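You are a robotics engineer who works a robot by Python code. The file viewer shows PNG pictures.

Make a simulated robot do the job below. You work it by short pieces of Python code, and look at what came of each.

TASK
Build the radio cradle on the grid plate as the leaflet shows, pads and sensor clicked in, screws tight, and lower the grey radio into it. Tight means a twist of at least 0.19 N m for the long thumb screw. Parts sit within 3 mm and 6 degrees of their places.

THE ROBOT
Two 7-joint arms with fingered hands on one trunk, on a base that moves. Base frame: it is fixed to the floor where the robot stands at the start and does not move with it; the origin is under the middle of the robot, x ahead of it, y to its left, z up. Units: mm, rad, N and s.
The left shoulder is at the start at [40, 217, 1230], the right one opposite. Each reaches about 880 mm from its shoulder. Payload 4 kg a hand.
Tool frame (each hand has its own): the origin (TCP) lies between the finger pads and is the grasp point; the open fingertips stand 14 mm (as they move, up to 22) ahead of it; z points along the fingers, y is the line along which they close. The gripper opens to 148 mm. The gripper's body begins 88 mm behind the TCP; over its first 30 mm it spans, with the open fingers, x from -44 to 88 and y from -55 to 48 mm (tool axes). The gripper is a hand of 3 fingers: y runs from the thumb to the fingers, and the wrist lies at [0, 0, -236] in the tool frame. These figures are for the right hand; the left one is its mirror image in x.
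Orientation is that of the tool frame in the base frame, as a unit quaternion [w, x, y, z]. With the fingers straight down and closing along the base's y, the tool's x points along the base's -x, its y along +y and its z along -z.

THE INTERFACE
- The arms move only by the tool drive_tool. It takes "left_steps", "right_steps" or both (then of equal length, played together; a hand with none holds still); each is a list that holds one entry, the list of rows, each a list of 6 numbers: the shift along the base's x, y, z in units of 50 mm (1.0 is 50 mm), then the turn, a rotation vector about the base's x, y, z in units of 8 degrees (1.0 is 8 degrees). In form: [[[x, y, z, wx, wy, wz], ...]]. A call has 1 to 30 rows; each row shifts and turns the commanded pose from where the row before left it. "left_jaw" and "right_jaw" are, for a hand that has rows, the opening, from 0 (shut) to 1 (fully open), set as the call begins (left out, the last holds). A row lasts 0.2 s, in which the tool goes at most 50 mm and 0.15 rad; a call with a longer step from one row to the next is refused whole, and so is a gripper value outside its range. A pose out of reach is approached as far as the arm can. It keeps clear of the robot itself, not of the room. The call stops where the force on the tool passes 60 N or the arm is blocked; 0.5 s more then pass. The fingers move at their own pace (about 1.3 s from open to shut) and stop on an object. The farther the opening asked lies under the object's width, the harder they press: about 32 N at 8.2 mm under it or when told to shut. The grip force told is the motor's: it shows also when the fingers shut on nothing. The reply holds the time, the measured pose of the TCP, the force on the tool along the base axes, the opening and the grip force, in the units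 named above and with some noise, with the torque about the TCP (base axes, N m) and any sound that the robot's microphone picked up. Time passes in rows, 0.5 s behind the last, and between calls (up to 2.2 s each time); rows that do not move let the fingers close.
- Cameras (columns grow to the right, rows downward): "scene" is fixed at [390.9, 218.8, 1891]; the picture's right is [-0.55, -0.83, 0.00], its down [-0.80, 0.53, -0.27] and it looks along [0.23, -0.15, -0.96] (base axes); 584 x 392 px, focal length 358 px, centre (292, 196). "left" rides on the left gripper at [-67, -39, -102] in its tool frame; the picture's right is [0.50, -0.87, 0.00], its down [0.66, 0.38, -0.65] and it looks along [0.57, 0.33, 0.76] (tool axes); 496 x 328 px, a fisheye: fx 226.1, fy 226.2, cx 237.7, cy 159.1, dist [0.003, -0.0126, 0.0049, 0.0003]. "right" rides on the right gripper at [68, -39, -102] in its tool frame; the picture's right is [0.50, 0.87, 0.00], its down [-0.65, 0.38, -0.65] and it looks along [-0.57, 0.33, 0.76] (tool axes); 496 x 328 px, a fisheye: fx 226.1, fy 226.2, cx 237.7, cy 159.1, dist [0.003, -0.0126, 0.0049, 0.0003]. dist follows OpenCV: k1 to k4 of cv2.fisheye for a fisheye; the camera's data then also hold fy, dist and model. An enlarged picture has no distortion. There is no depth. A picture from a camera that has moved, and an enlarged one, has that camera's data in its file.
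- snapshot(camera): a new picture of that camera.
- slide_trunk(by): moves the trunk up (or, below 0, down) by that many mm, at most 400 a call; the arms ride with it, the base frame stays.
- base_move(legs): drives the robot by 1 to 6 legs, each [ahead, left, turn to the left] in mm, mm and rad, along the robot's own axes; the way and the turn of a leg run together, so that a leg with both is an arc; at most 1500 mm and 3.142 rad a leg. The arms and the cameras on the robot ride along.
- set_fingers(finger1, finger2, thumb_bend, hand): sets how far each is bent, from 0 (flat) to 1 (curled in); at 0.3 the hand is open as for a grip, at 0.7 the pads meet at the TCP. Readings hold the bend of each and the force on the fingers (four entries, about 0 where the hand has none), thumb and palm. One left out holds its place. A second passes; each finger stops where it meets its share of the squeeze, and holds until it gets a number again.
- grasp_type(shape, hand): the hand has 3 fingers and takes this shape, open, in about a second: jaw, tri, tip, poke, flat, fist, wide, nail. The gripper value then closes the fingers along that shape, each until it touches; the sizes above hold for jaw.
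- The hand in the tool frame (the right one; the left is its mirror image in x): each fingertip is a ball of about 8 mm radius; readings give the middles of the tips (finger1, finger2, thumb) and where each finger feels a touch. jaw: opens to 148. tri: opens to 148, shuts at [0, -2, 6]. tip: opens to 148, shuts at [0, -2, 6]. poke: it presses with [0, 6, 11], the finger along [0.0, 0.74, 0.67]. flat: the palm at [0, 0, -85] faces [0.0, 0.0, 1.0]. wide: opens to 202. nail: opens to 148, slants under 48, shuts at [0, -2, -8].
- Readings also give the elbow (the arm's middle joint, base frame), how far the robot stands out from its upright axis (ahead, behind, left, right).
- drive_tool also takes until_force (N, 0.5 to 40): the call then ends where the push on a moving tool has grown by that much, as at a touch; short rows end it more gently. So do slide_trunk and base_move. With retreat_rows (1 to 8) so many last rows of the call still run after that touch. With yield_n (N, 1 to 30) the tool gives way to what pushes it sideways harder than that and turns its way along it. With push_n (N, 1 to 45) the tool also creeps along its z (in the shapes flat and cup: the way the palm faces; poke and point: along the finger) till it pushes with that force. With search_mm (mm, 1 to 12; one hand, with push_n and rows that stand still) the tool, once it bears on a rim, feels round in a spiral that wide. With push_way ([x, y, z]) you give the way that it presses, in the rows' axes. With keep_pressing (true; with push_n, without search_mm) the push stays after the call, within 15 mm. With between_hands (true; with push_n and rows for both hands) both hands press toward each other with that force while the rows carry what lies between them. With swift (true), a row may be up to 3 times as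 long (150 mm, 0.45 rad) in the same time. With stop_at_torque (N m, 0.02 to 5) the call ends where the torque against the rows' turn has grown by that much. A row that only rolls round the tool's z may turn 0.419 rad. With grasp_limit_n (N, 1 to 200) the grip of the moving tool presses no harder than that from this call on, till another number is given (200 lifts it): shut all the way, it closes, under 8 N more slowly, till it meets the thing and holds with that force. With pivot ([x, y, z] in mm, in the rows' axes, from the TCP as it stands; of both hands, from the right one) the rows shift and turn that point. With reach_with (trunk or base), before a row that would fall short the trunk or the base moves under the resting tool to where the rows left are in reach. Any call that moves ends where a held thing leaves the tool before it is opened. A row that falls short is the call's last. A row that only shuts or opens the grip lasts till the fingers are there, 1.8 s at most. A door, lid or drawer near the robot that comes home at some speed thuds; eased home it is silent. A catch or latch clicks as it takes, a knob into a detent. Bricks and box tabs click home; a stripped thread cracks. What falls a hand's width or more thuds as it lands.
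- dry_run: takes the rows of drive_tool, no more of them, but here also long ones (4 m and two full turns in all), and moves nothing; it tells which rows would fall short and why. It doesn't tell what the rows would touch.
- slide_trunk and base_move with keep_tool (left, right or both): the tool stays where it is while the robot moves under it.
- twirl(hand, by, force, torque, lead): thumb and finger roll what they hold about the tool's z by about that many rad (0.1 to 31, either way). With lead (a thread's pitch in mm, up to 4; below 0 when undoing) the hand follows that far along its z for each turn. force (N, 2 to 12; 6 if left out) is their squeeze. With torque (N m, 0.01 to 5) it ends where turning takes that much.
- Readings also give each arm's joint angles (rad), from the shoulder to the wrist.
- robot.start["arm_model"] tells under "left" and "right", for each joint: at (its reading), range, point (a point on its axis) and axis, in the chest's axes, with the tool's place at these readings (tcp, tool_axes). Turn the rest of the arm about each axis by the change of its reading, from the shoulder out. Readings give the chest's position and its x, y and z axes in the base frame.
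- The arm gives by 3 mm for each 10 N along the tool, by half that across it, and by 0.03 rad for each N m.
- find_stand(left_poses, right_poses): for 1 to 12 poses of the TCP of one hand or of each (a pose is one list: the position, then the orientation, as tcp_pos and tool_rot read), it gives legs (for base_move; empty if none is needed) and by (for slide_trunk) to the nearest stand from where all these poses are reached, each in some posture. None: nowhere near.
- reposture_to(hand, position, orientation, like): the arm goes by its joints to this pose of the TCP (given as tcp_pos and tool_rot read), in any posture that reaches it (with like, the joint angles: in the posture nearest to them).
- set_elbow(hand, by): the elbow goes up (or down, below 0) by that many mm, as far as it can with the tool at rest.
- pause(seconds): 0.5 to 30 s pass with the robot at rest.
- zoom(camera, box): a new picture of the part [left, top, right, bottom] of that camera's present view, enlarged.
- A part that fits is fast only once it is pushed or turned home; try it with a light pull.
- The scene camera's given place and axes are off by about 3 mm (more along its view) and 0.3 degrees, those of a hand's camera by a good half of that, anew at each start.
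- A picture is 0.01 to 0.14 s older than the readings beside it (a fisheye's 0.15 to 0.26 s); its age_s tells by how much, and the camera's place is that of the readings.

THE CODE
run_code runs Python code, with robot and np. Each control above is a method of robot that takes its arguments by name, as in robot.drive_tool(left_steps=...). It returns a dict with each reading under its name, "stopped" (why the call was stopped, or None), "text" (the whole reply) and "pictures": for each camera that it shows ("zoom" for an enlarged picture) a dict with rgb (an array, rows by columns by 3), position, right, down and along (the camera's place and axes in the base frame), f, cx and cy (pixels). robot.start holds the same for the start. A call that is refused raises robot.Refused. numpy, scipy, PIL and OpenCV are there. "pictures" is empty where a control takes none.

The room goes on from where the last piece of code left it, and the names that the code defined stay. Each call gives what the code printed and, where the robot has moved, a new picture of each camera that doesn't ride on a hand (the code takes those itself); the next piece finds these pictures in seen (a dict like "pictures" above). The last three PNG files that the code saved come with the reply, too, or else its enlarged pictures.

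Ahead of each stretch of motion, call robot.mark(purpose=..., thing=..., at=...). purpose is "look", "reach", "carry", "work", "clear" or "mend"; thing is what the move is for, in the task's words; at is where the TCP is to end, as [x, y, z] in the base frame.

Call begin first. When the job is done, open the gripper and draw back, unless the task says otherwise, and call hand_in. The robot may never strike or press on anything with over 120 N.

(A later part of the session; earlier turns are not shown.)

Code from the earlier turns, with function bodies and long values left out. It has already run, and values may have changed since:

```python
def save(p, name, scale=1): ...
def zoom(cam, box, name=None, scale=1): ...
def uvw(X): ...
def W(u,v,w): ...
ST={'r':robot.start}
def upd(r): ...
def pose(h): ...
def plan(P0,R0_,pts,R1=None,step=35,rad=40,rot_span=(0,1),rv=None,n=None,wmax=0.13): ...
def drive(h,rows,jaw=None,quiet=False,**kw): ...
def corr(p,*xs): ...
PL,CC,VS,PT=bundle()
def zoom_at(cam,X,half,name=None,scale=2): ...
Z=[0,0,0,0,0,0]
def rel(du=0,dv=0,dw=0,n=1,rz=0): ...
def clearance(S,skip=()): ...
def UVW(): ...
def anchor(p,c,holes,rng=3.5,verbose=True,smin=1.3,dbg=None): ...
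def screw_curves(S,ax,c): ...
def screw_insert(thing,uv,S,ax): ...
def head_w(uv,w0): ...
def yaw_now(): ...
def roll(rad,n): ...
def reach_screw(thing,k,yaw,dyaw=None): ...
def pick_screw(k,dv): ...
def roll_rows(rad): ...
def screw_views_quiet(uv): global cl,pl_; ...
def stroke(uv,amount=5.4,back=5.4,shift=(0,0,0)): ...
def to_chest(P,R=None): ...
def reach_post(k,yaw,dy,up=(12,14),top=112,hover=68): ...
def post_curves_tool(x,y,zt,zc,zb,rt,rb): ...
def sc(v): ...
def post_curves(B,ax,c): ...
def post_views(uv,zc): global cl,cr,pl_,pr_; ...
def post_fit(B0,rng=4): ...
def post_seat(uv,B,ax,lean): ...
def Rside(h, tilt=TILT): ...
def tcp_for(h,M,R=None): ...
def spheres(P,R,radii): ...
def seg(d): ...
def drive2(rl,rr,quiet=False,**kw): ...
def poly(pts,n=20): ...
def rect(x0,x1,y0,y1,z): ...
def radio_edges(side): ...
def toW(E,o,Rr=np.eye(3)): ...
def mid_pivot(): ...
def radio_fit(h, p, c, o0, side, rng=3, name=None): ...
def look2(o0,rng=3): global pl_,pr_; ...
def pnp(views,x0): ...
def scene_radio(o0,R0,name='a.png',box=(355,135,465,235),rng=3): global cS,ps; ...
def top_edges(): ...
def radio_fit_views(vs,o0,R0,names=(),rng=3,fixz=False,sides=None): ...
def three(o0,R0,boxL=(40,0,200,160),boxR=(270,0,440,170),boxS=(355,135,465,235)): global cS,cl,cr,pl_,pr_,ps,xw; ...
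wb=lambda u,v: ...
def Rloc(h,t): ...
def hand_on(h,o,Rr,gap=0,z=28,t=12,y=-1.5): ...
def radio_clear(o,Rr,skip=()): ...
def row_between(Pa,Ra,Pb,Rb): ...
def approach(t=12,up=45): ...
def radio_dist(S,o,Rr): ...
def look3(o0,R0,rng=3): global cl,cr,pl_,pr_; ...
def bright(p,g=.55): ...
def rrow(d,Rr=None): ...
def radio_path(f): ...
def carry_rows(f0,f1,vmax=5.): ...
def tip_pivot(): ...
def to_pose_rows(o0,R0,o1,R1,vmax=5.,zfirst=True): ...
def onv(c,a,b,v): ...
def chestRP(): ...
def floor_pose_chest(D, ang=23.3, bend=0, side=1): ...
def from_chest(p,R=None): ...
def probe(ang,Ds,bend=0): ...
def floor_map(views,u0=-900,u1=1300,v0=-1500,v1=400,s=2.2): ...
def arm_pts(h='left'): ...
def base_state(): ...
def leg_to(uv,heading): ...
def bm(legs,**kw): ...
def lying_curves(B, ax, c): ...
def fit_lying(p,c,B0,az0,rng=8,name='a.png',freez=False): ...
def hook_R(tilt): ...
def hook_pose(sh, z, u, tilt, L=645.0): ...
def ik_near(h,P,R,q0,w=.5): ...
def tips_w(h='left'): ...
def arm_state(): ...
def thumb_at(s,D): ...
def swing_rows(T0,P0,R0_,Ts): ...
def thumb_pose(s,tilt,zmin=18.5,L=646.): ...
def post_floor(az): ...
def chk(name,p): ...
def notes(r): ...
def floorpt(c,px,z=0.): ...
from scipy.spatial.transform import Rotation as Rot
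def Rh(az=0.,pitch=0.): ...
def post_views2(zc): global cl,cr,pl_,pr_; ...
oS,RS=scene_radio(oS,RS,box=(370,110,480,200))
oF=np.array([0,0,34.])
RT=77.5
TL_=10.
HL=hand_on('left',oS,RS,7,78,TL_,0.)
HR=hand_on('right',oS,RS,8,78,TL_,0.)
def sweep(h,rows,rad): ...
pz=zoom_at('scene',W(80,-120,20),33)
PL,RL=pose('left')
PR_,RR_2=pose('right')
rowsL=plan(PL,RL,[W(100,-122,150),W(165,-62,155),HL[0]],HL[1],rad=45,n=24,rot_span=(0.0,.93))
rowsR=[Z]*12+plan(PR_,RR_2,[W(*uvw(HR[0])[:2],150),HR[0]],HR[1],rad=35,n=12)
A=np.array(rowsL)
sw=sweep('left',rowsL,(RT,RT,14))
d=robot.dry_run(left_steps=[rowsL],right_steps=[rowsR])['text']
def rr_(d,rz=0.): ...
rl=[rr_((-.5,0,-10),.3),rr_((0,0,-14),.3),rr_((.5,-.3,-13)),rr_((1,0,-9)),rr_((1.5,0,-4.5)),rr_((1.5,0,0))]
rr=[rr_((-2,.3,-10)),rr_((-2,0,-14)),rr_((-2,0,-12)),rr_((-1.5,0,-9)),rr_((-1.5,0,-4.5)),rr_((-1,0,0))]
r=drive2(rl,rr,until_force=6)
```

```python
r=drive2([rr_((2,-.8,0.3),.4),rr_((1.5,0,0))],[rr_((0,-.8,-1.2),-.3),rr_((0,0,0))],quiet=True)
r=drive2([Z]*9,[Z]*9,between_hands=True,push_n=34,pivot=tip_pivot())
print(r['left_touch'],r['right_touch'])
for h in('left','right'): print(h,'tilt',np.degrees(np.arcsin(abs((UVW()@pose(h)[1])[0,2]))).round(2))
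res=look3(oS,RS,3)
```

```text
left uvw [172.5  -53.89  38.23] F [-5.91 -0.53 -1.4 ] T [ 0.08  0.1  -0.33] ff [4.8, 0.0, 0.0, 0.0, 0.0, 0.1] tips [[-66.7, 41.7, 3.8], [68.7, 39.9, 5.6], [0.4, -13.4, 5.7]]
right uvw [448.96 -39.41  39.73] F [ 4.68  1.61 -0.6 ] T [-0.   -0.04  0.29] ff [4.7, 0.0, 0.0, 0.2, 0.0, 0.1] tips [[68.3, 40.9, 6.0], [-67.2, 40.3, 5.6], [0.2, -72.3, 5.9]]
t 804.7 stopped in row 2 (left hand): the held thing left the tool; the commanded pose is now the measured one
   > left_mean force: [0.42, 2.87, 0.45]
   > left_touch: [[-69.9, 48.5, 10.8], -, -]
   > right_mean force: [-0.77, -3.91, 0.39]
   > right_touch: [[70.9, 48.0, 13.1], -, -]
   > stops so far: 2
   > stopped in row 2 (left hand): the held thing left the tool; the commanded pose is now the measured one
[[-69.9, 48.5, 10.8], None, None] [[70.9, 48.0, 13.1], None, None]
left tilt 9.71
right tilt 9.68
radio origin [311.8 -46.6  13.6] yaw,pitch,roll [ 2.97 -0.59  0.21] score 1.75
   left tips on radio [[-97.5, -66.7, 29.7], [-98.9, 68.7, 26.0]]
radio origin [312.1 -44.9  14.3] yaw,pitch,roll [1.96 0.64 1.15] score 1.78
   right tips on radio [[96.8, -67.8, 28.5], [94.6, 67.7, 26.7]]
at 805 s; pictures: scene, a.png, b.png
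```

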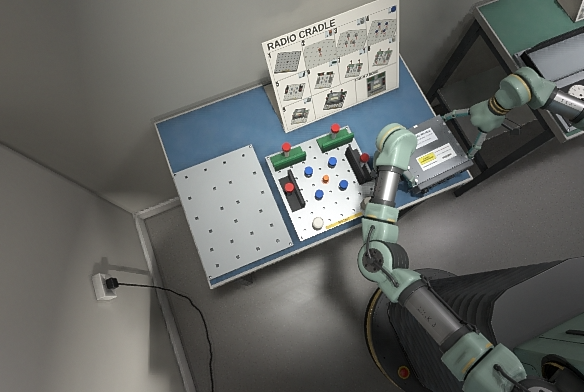

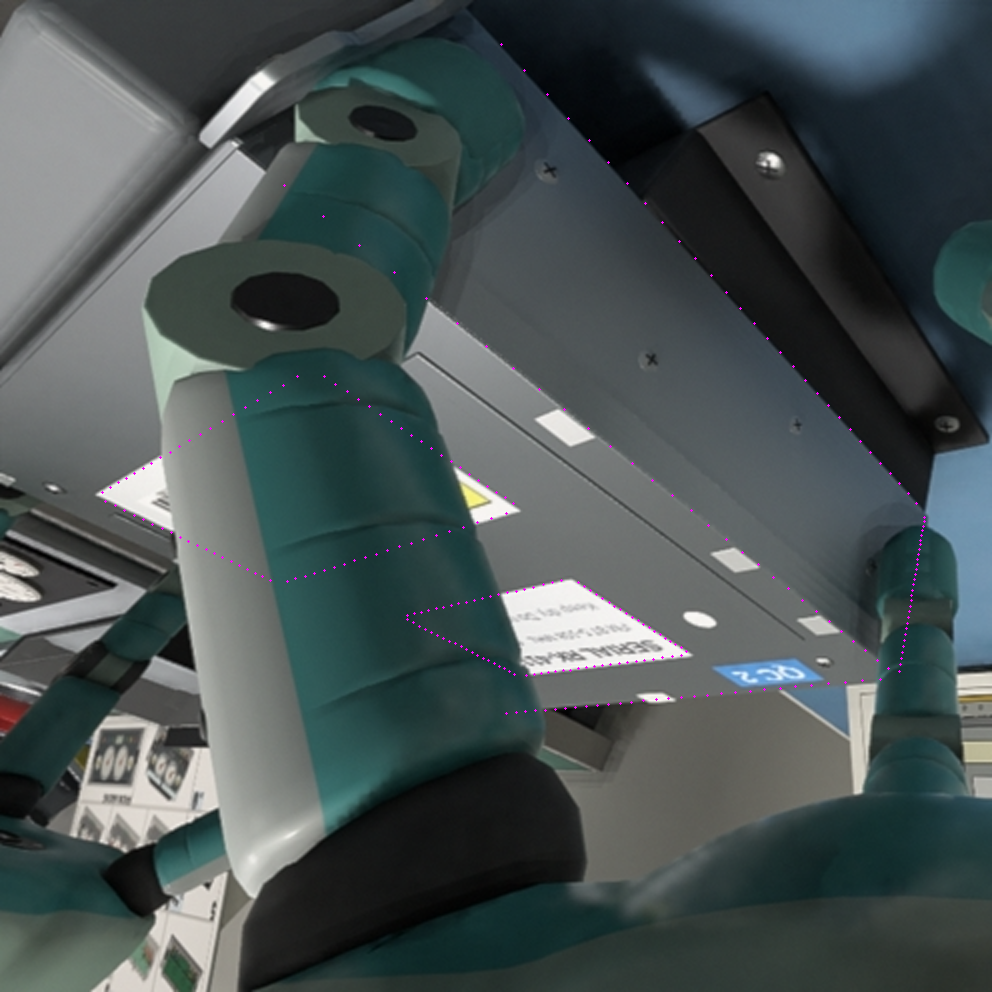

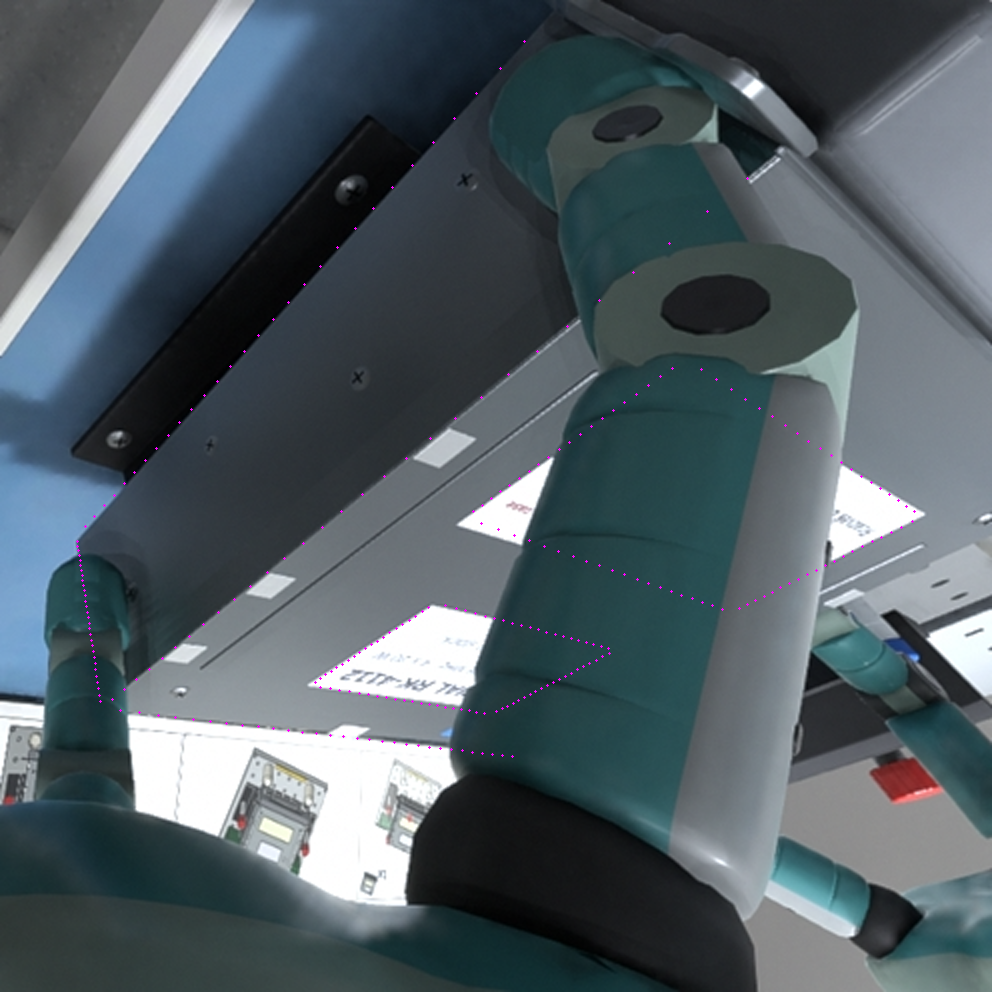

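```python
r=drive2([rr_((2,0,0)),rr_((2.5,0,0)),rr_((2.5,0,0)),Z,Z],[rr_((-2,0,0)),rr_((-2.5,0,0)),rr_((-2.5,0,0)),Z,Z])
print(r['left_bend'],r['right_bend'],r['left_shape'],r['right_shape'],r['left_gripper_force'],r['right_gripper_force'])
```

```text
left uvw [178.99 -53.76  40.43] F [-6.58 -1.78  1.8 ] T [ 0.03  0.01 -0.05] ff [3.4, 3.2, 0.0, 0.0, 0.0, 0.0] tips [[-66.1, 34.4, 8.3], [68.5, 35.8, 6.6], [0.4, -13.4, 5.7]]
right uvw [446.07 -39.26  40.13] F [6.68 1.29 0.3 ] T [ 0.09 -0.08 -0.1 ] ff [2.7, 3.4, 0.0, 0.1, 0.1, 0.1] tips [[63.5, 35.6, 8.7], [-68.2, 37.9, 4.9], [0.6, -72.5, 6.8]]
t 806.2 None
   > left_mean force: [1.4, 8.83, 0.45]
   > left_touch: [[-68.4, 41.0, 14.4], [70.1, 42.7, 13.3], -]
   > right_mean force: [-1.3, -9.14, 0.54]
   > right_touch: [[66.0, 43.3, 15.2], [-70.8, 45.3, 12.7], -]
   > stops so far: 2
[0.34, 0.33, 0.68] [0.35, 0.32, 0.34] fingers fingers 3.1 2.9
at 806 s; pictures: scene
```

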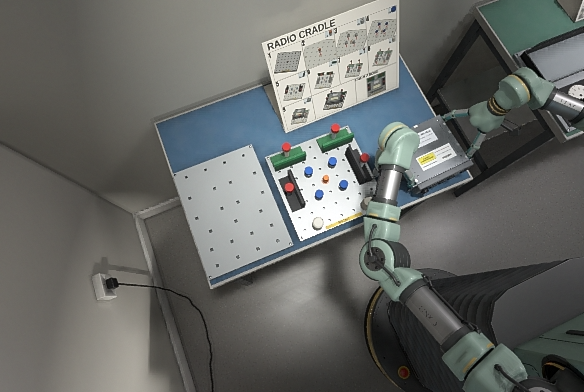

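```python
def hands():
    r=ST['r']
    for h in('left','right'): print('   ',h,'bend',r[h+'_bend'],'touch',r[h+'_touch'] if h+'_touch' in r else None,'tilt',np.degrees(np.arcsin(abs((UVW()@pose(h)[1])[0,2]))).round(1),'grip',r[h+'_gripper_force'])
r=drive2([Z]*8,[Z]*8,between_hands=True,push_n=32,pivot=tip_pivot()); hands()
res=look3(oS,RS,3)
```

```text
left uvw [184.24 -49.8   39.13] F [-31.13  -0.7    3.7 ] T [ 0.06 -0.05 -0.11] ff [15.9, 15.1, 0.0, 0.1, 0.0, 0.0] tips [[-65.9, 29.8, 8.3], [58.6, 28.4, 10.8], [0.4, -13.4, 5.7]]
right uvw [436.79 -37.58  41.13] F [31.05  2.72  0.9 ] T [-0.03  0.12  0.06] ff [17.2, 13.9, 0.0, 0.0, 0.0, 0.1] tips [[61.7, 27.6, 7.6], [-67.6, 32.9, 7.4], [0.6, -72.5, 6.8]]
t 808.4 None
   > left_mean force: [3.85, 24.6, 3.1]
   > left_touch: [[-70.0, 37.7, 7.0], [63.7, 35.8, 9.7], -]
   > right_mean force: [-4.75, -24.82, 3.59]
   > right_touch: [[67.6, 36.2, 8.2], [-70.5, 40.5, 11.2], -]
   > stops so far: 2
    left bend [0.35, 0.38, 0.68] touch [[-70.0, 37.7, 7.0], [63.7, 35.8, 9.7], None] tilt 8.6 grip 15.4
    right bend [0.37, 0.34, 0.36] touch [[67.6, 36.2, 8.2], [-70.5, 40.5, 11.2], None] tilt 9.2 grip 15.4
radio origin [310.6 -45.3  12.5] yaw,pitch,roll [ 4.18 -0.44  0.4 ] score 1.83
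   left tips on radio [[-96.4, -61.5, 24.2], [-95.6, 63.0, 20.4]]
radio origin [312.6 -45.7  12.7] yaw,pitch,roll [3.12 0.58 1.02] score 1.87
   right tips on radio [[94.5, -59.3, 26.6], [91.8, 70.1, 26.8]]
at 808 s; pictures: scene, a.png, b.png
```

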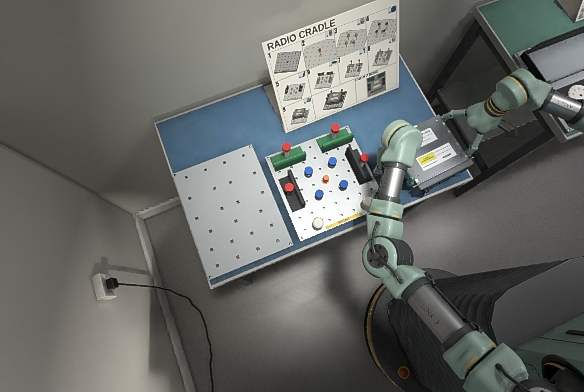

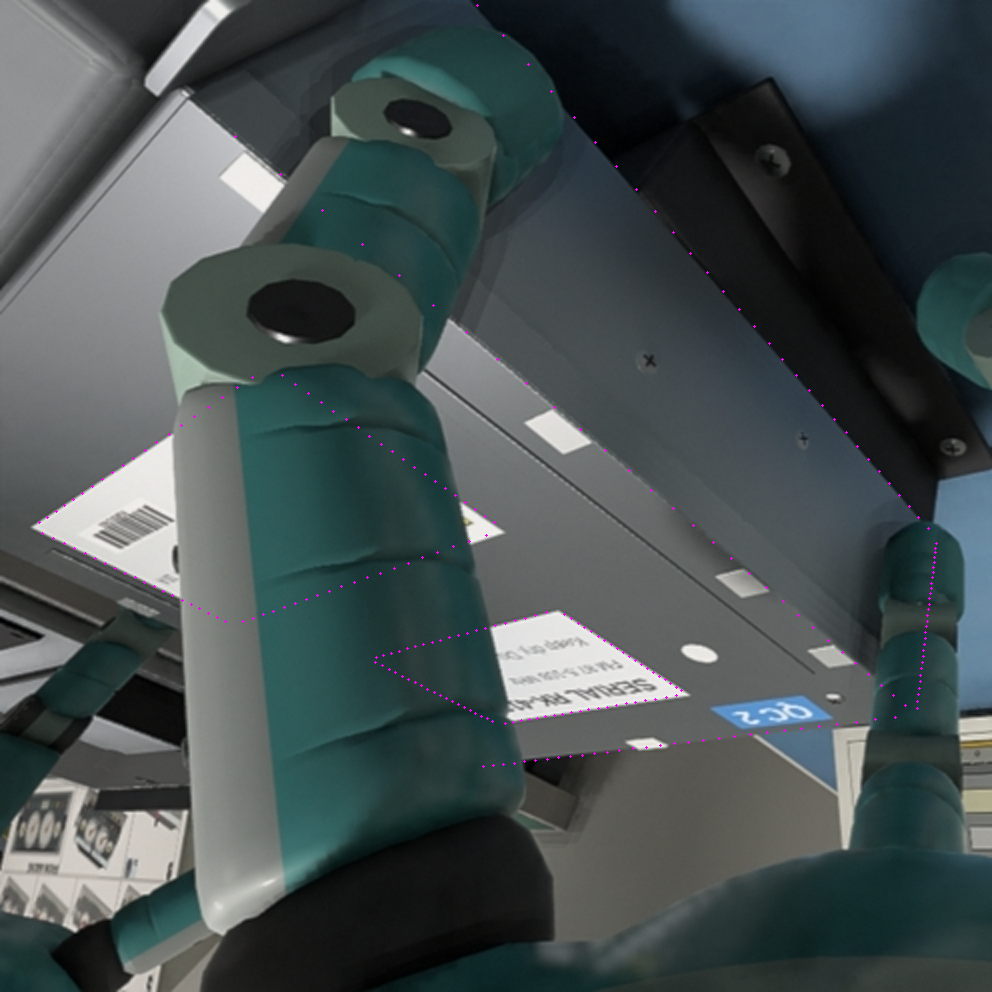

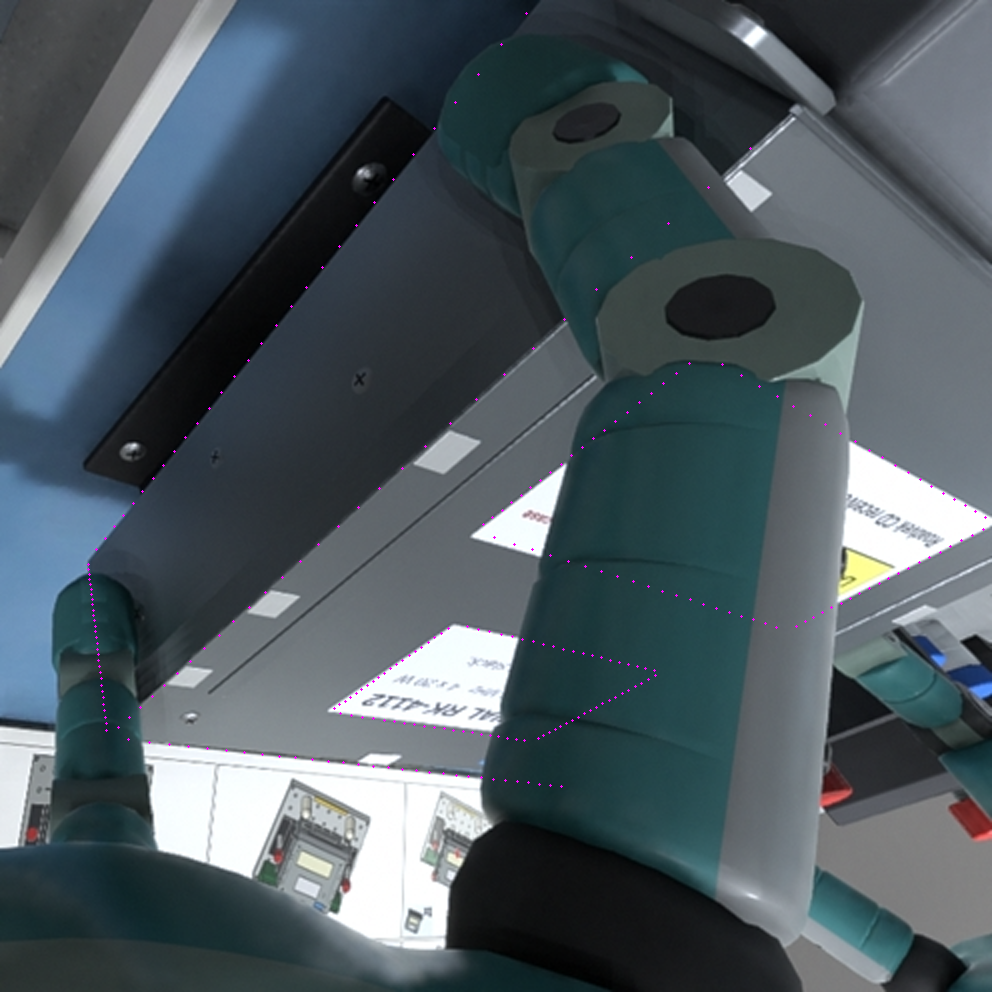

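```python
def status():
    r=ST['r']
    for h in('left','right'):
        print(h,'uvw',uvw(pose(h)[0]),'F',(UVW()@np.array(r[h+'_force'])).round(1),'ff',r[h+'_finger forces'][:2],'tips',r[h+'_fingertips'][:2])
    print('t',r['clock'],r['stopped'],notes(r))
robot.mark(purpose='carry',thing='grey radio',at=hand_on('left',oF,np.eye(3),0,27,TL_,0.)[0].tolist())
r=upd(robot.slide_trunk(by=15)); status(); hands()
res=look3(oS+[0,0,12],RS,4.5)
```

```text
left uvw [184.68 -51.04  48.43] F [-29.4  -2.   -6.2] ff [15.2, 14.3] tips [[-67.5, 30.8, 8.7], [60.6, 29.0, 10.1]]
right uvw [438.98 -38.89  51.63] F [30.4  1.7 -4.5] ff [15.9, 13.5] tips [[63.2, 27.9, 8.1], [-68.4, 32.9, 5.3]]
t 809.4 None []
    left bend [0.35, 0.38, 0.68] touch [[-71.3, 37.2, 7.1], [63.7, 37.6, 10.1], None] tilt 8.0 grip 14.6
    right bend [0.37, 0.33, 0.36] touch [[67.4, 35.8, 9.0], [-71.5, 40.5, 9.9], None] tilt 8.5 grip 14.2
radio origin [311.5 -47.7  23.5] yaw,pitch,roll [ 4.06 -1.15  0.46] score 1.87
   left tips on radio [[-95.1, -61.9, 23.6], [-95.8, 66.2, 19.7]]
radio origin [310.7 -46.   22.7] yaw,pitch,roll [ 3.72 -0.13  0.63] score 1.92
   right tips on radio [[97.8, -63.2, 25.3], [97.4, 68.5, 27.9]]
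at 809 s; pictures: scene, a.png, b.png
```

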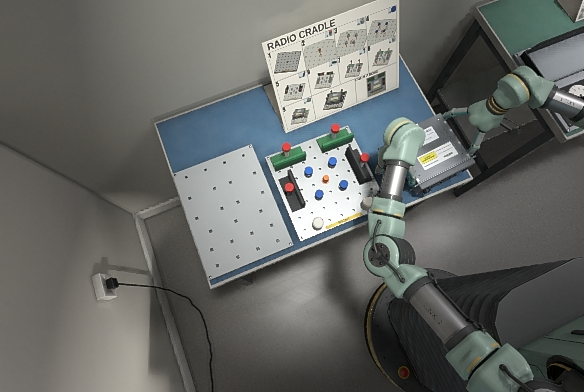

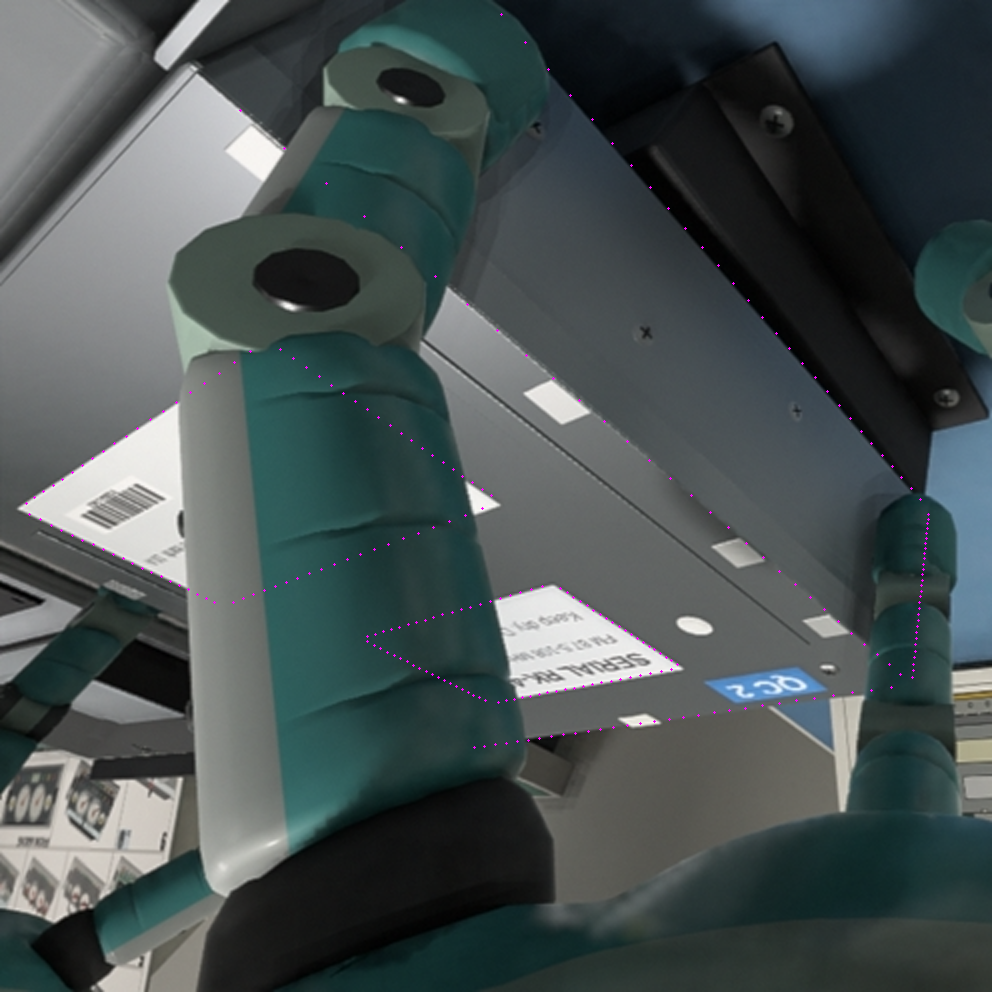

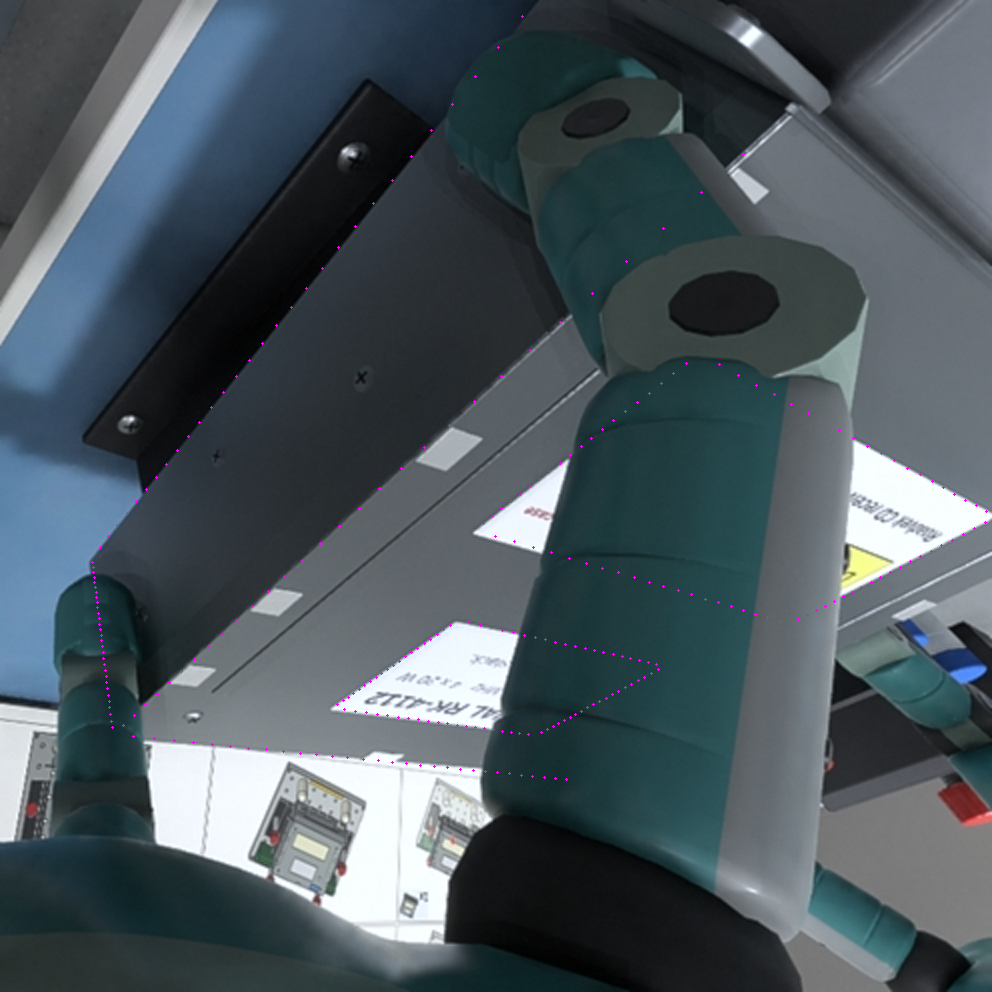

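```python
r=upd(robot.pause(seconds=2.)); status(); hands()
print(UVW()@np.array(r['left_mean force']),UVW()@np.array(r['right_mean force']))
res=look3(np.array([311,-47,23.]),Rot.from_euler('Z',3.9,degrees=True).as_matrix(),3)
```

```text
left uvw [184.29 -50.6   48.43] F [-30.1  -1.3  -6.2] ff [15.8, 14.8] tips [[-67.5, 30.8, 8.7], [60.6, 29.0, 10.1]]
right uvw [438.51 -38.58  51.43] F [30.1  1.9 -4.6] ff [16.4, 14.0] tips [[63.2, 27.9, 8.1], [-68.4, 32.9, 5.3]]
t 811.4 None []
    left bend [0.35, 0.38, 0.68] touch [[-71.7, 37.8, 6.6], [63.0, 37.4, 10.6], None] tilt 7.9 grip 15.3
    right bend [0.37, 0.33, 0.36] touch [[66.8, 36.5, 8.3], [-72.0, 39.6, 10.3], None] tilt 8.5 grip 14.9
[-30.1   -1.93  -6.77] [30.24  1.72 -4.84]
radio origin [311.  -47.3  23.6] yaw,pitch,roll [ 4.1  -1.19  0.55] score 1.88
   left tips on radio [[-95.2, -61.8, 23.6], [-95.5, 66.2, 19.5]]
radio origin [310.4 -45.7  22.7] yaw,pitch,roll [ 3.62 -0.07  0.58] score 1.86
   right tips on radio [[97.7, -63.0, 25.1], [97.1, 68.7, 27.9]]
at 811 s; pictures: scene, a.png, b.png
```

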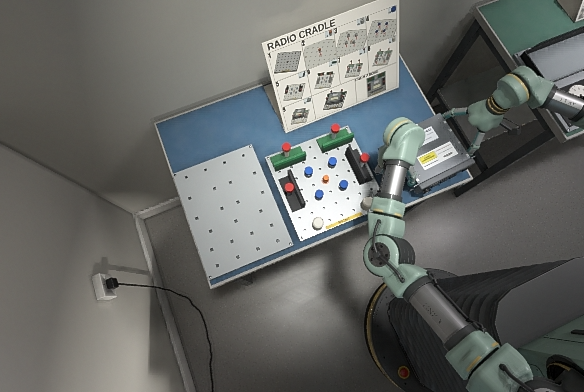

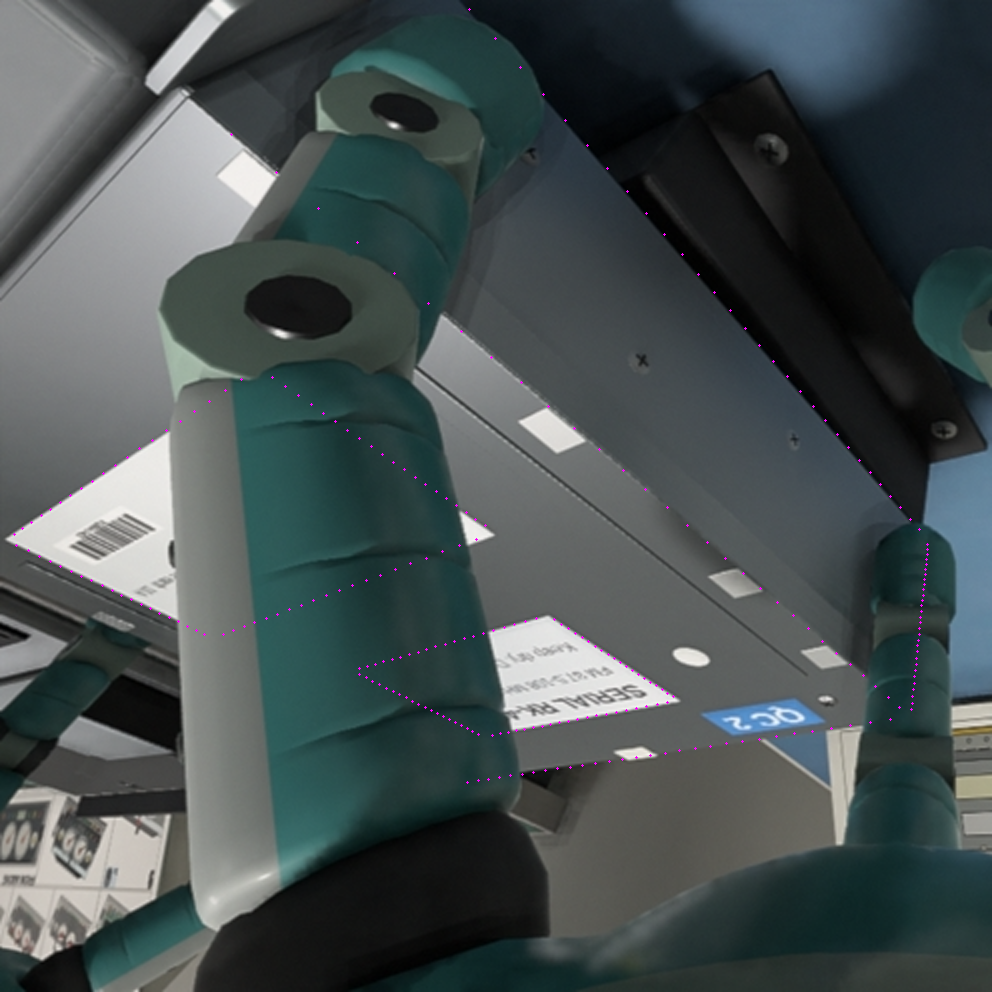

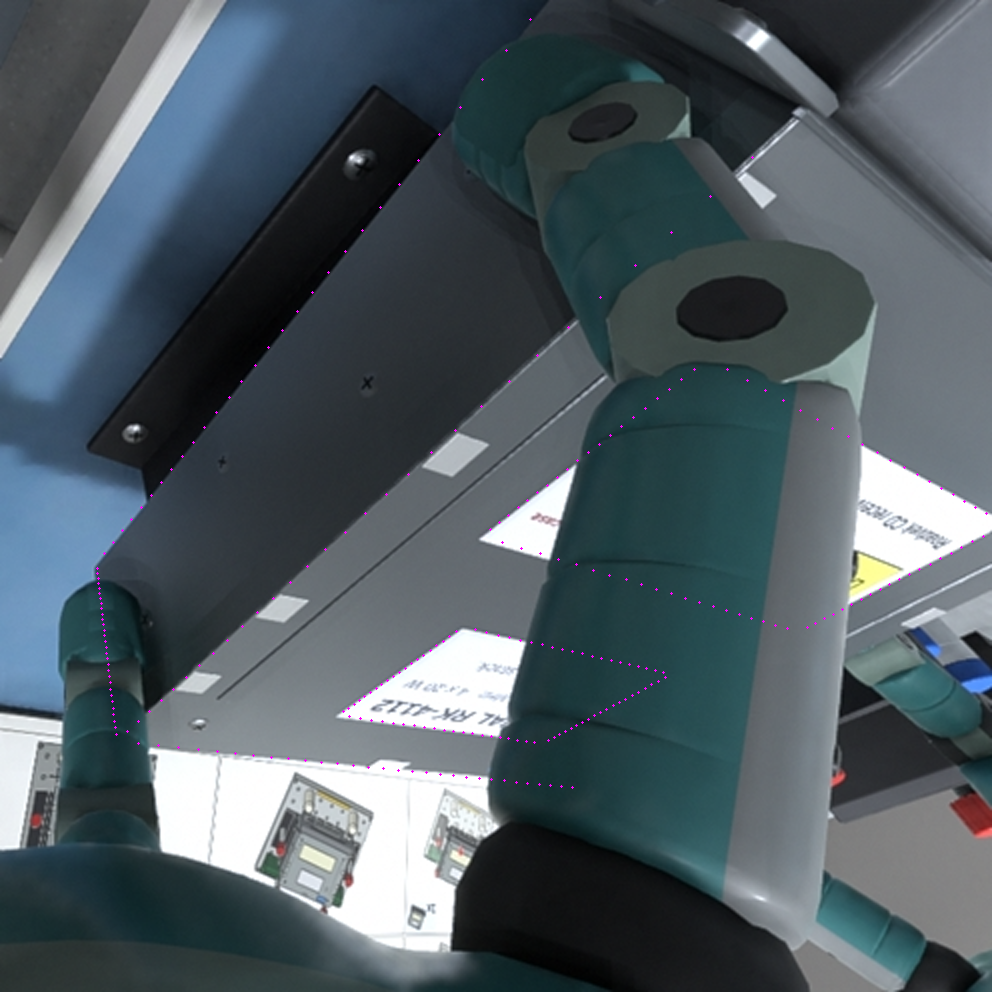

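```python
def mean_pose(res):
    o=np.mean([res[h][0] for h in res],axis=0); Rr=Rot.from_matrix([res[h][1] for h in res]).mean().as_matrix(); return o,Rr
def base_for(o,yaw,o1,yaw1=0.):
    c,h=base_state(); d=np.radians(yaw1-yaw); M=np.array([[np.cos(d),-np.sin(d)],[np.sin(d),np.cos(d)]])
    return np.array(o1[:2])-M@(np.array(o[:2])-c),h+d
o,Rr=mean_pose(res); yaw=Rot.from_matrix(Rr).as_euler('ZYX',degrees=True)[0]; print(o,yaw)
uv,hd=base_for(o,yaw,o); print(uv,np.degrees(hd),leg_to(uv,hd))
r=bm([leg_to(uv,hd)],until_force=40); status(); hands()
m=np.mean([uvw(pose(h)[0]) for h in('left','right')],axis=0); print(m)
res=look3(np.array([m[0]-.7,m[1]-1.9,23.]),np.eye(3),4.5)
```

```text
[310.7  -46.54  23.15] 3.8578169571999394
[ 242.77 -649.2 ] -2.8039418044512776 [2.583400005950934, 40.75363323459031, -0.0673316078424081]
t 813.0 None base uv [ 235.6  -649.21] heading -2.78 shoulder [  28.87 -596.02  406.48] out [691.0, 276.0, 349.0, 430.0] []
left uvw [183.83 -43.46  48.13] F [-29.5   0.6  -6.3] ff [15.5, 14.5] tips [[-67.5, 30.8, 8.7], [60.6, 29.0, 10.1]]
right uvw [439.17 -48.33  51.93] F [29.9 -0.7 -5.6] ff [16.2, 13.7] tips [[63.2, 27.9, 8.1], [-68.4, 32.9, 5.3]]
t 813.0 None []
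    left bend [0.35, 0.38, 0.68] touch [[-71.1, 38.0, 6.9], [64.9, 36.7, 10.6], None] tilt 7.9 grip 15.1
    right bend [0.37, 0.33, 0.36] touch [[66.5, 35.7, 8.3], [-72.0, 40.0, 9.8], None] tilt 8.7 grip 15.0
[311.5  -45.89  50.03]
radio origin [312.5 -47.7  23.5] yaw,pitch,roll [ 0.18 -1.19  0.51] score 1.89
   left tips on radio [[-96.9, -62.9, 23.4], [-97.8, 65.2, 19.5]]
radio origin [309.  -46.6  23.6] yaw,pitch,roll [-0.31 -0.02  0.79] score 1.85
   right tips on radio [[99.7, -63.1, 25.2], [98.8, 68.6, 27.3]]
at 813 s; pictures: scene, a.png, b.png
```

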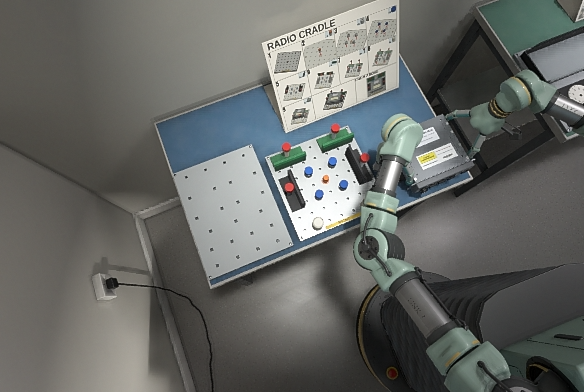

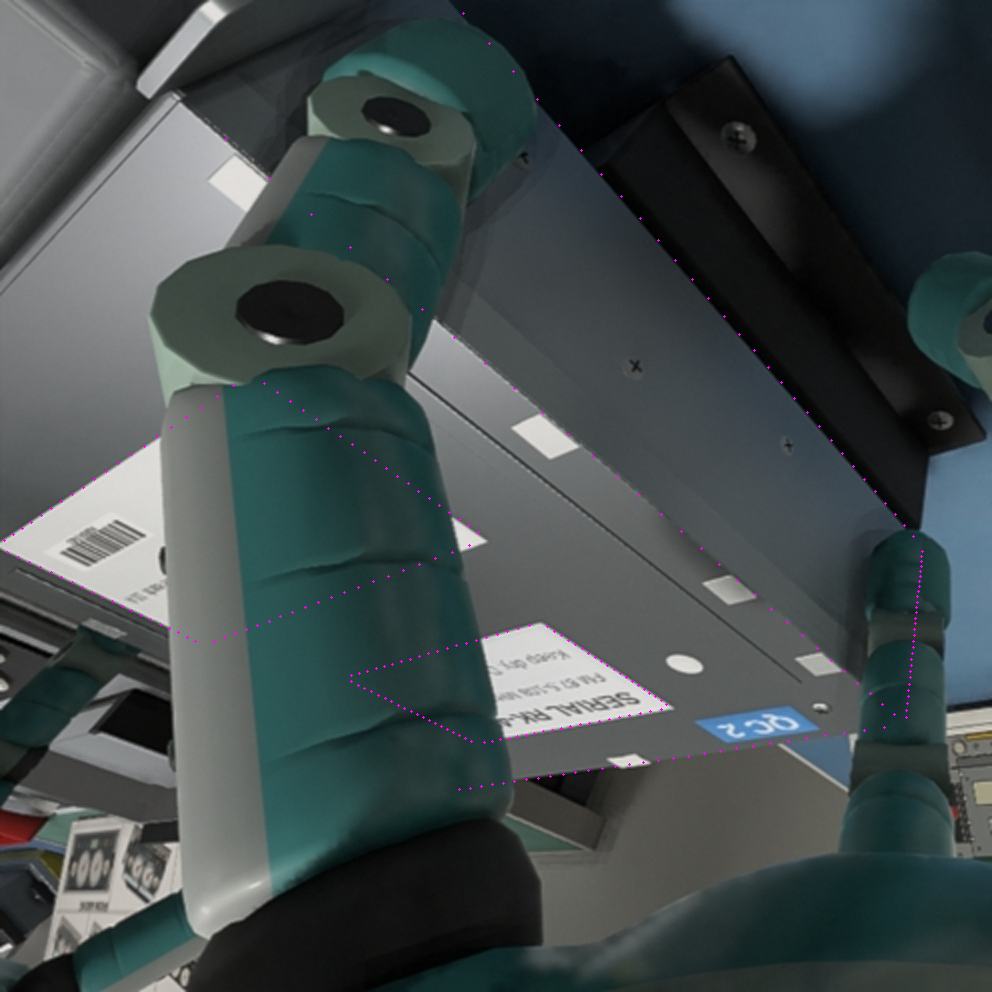

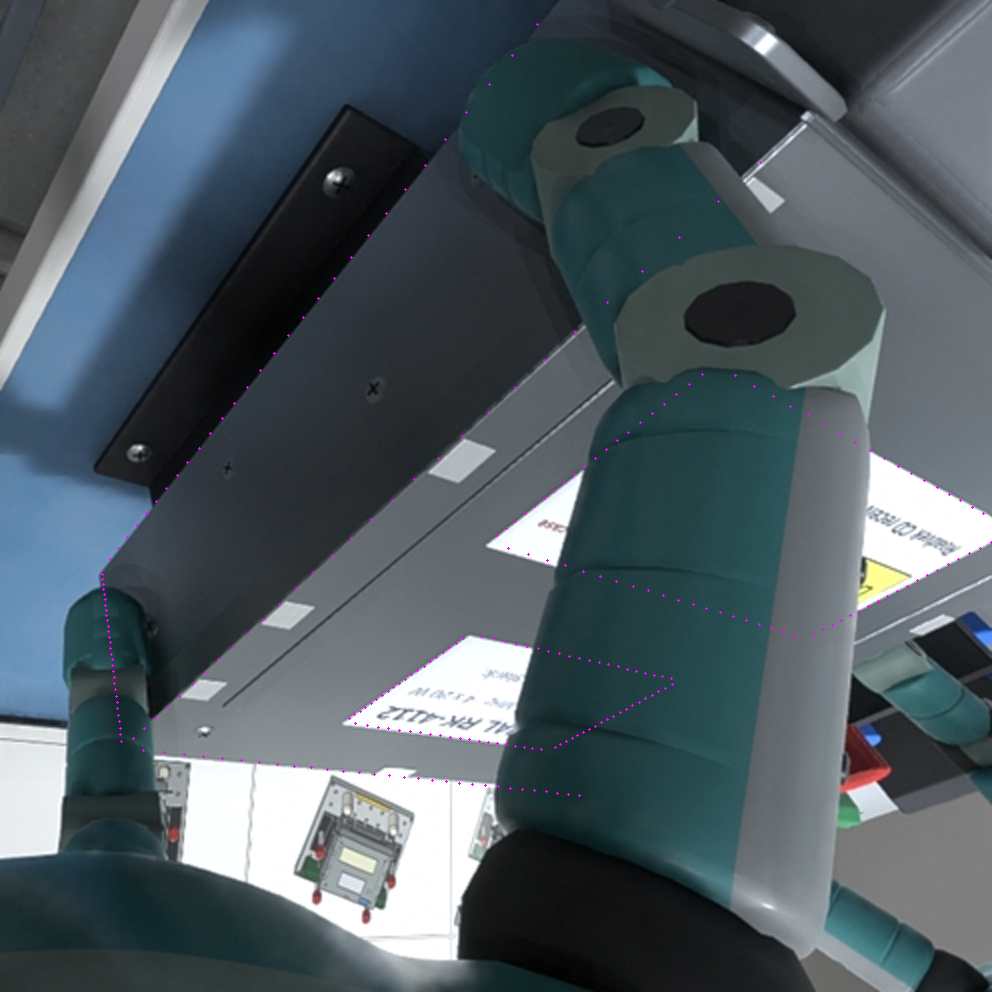

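```python
o,Rr=mean_pose(res)
r=upd(robot.slide_trunk(by=77)); status()
assert r['stopped'] is None and min(r['left_finger forces'][:2]+r['right_finger forces'][:2])>10
res=look3(o+[0,0,77],Rr,3); o,Rr=mean_pose(res)
assert o[2]>95 and max(res[h][2][:,2].max() for h in res)<33
c,hd=base_state()
r=bm([leg_to(c-o[:2],hd)],until_force=40); status(); hands()
m=np.mean([uvw(pose(h)[0]) for h in('left','right')],axis=0); print(m)
res=look3(np.array([m[0]-.7,m[1]-1.3,o[2]]),Rr,4.5)
```

```text
left uvw [183.36 -43.14 124.43] F [-29.9  -0.5  -6.8] ff [15.9, 14.7] tips [[-67.5, 30.8, 8.7], [60.6, 29.0, 10.1]]
right uvw [438.77 -46.78 127.63] F [30.1 -0.9 -5.7] ff [16.3, 14.1] tips [[63.2, 27.9, 8.1], [-68.4, 32.9, 5.3]]
t 814.6 None []
radio origin [311.6 -46.4 100.1] yaw,pitch,roll [ 0.28 -1.32  0.64] score 1.73
   left tips on radio [[-96.9, -63.8, 23.4], [-97.0, 64.3, 19.2]]
radio origin [308.6 -46.6  99.2] yaw,pitch,roll [-0.38 -0.02  0.83] score 1.76
   right tips on radio [[99.7, -61.4, 25.4], [98.7, 70.3, 27.1]]
t 821.3 None base uv [ -65.12 -600.13] heading -2.78 shoulder [-278.36 -549.09  481.44] out [691.0, 276.0, 351.0, 429.0] []
left uvw [-123.87    3.25  125.83] F [-31.8  -0.   -6.4] ff [15.9, 14.6] tips [[-67.5, 30.8, 8.7], [60.6, 29.0, 10.1]]
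right uvw [131.57  -1.09 129.33] F [30.3  0.  -5.2] ff [16.3, 13.9] tips [[63.2, 27.9, 8.1], [-68.4, 32.9, 5.3]]
t 821.3 None []
    left bend [0.35, 0.38, 0.68] touch [[-71.1, 38.3, 6.8], [65.3, 37.7, 10.1], None] tilt 7.9 grip 15.3
    right bend [0.37, 0.33, 0.36] touch [[67.3, 36.4, 7.8], [-71.5, 40.4, 11.0], None] tilt 8.6 grip 15.4
[  3.85   1.08 127.58]
radio origin [  4.7  -0.3 100.6] yaw,pitch,roll [ 0.23 -1.38  0.84] score 1.81
   left tips on radio [[-96.8, -63.3, 24.7], [-97.5, 64.7, 20.0]]
radio origin [  2.    0.1 100.6] yaw,pitch,roll [-0.19 -0.08  1.02] score 1.63
   right tips on radio [[99.0, -62.6, 25.6], [98.4, 69.1, 27.3]]
at 821 s; pictures: scene, a.png, b.png
```

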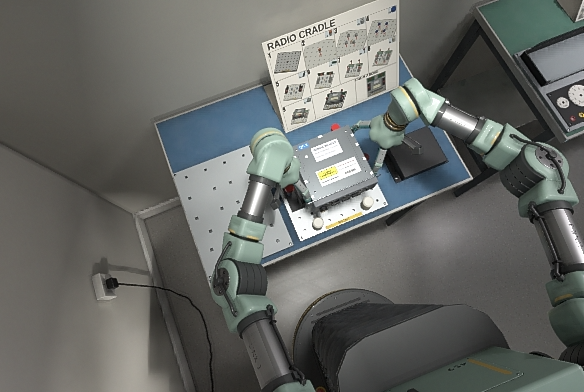

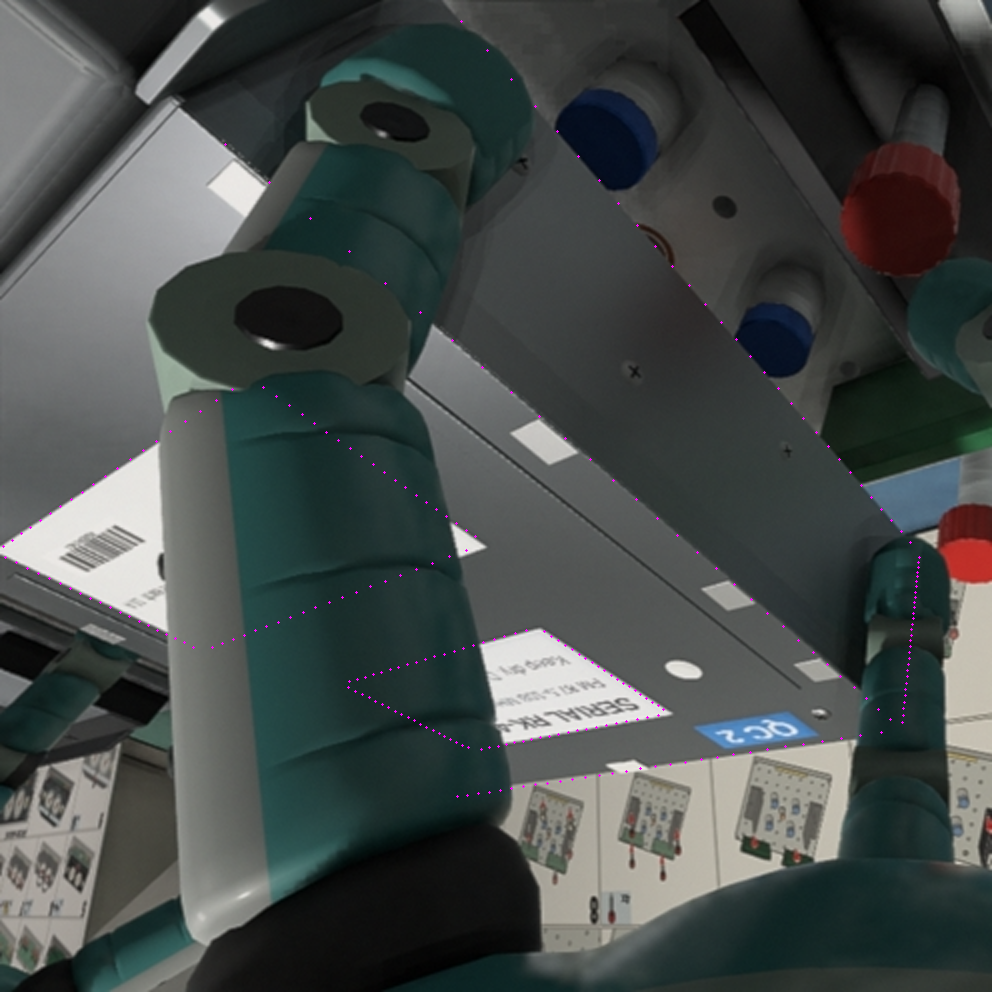

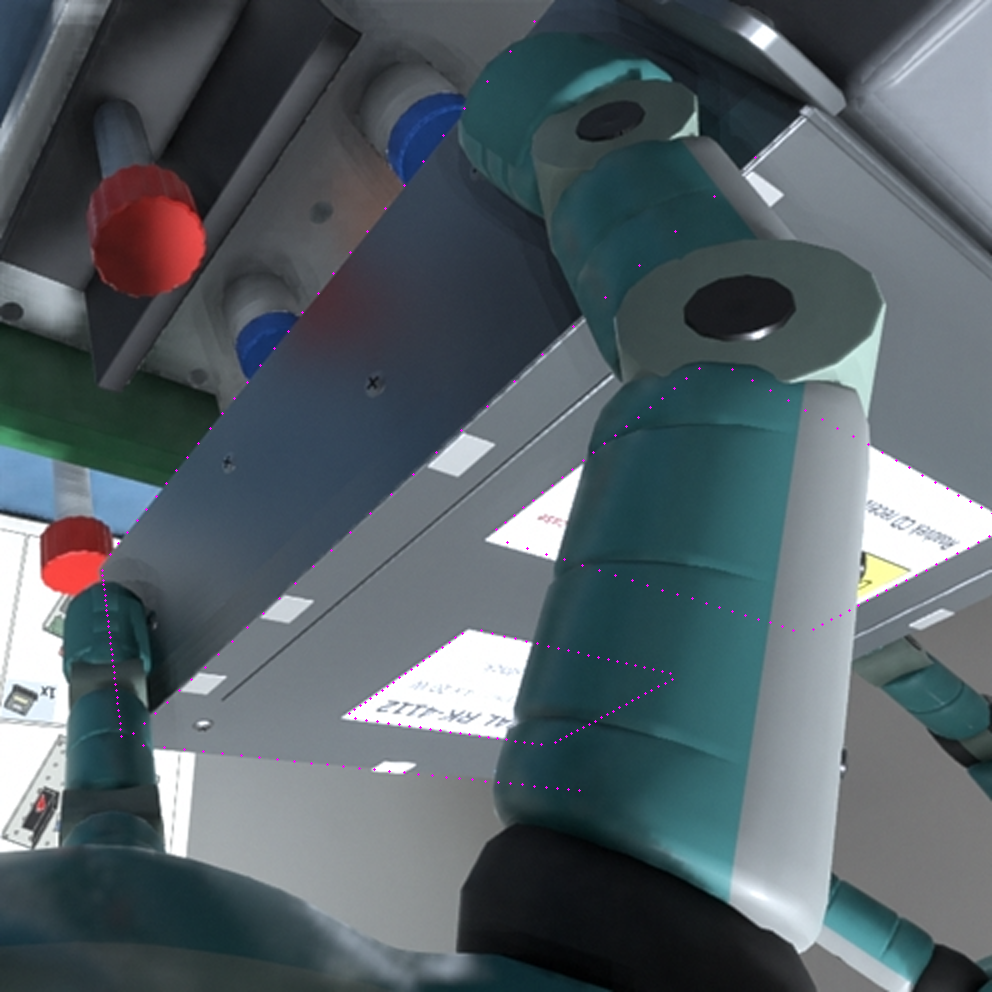

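```python
ps=zoom_at('scene',W(0,0,60),66); cS,xS2=anchor(ps,corr(ps,CC['scene']),[(i,-3) for i in(-3,-1,0,1,3)]+[(-3,-2),(3,-2),(-2,-2),(-1,-2),(0,-2),(1,-2),(2,-2)],smin=1.0)
o,Rr=mean_pose(res)
oV,RV=radio_fit_views([(ps,cS)],o,Rr,names=['a.png'],rng=3,fixz=True)
pw=zoom('left',[250,0,450,200]); save(bright(pw,.7),'b.png',2)
a=robot.snapshot(camera='left')['pictures']['left']; save(bright(a,.7),'c.png',2)
P,R=pose('left'); print('thumb',uvw(P+R@np.array(ST['r']['left_fingertips'][2])))
```

```text
anchor 12 / 12 cam shift uvw [-0.19 -0.01  0.23] rot [ 0.   -0.03 -0.06] med px 0.18241860514619646
radio origin [  4.3  -0.5 100.6] yaw,pitch,roll [ 0.27 -0.73  0.93] score 2.84
thumb [-136.36    3.62  118.34]
at 821 s; pictures: a.png, b.png, c.png
```

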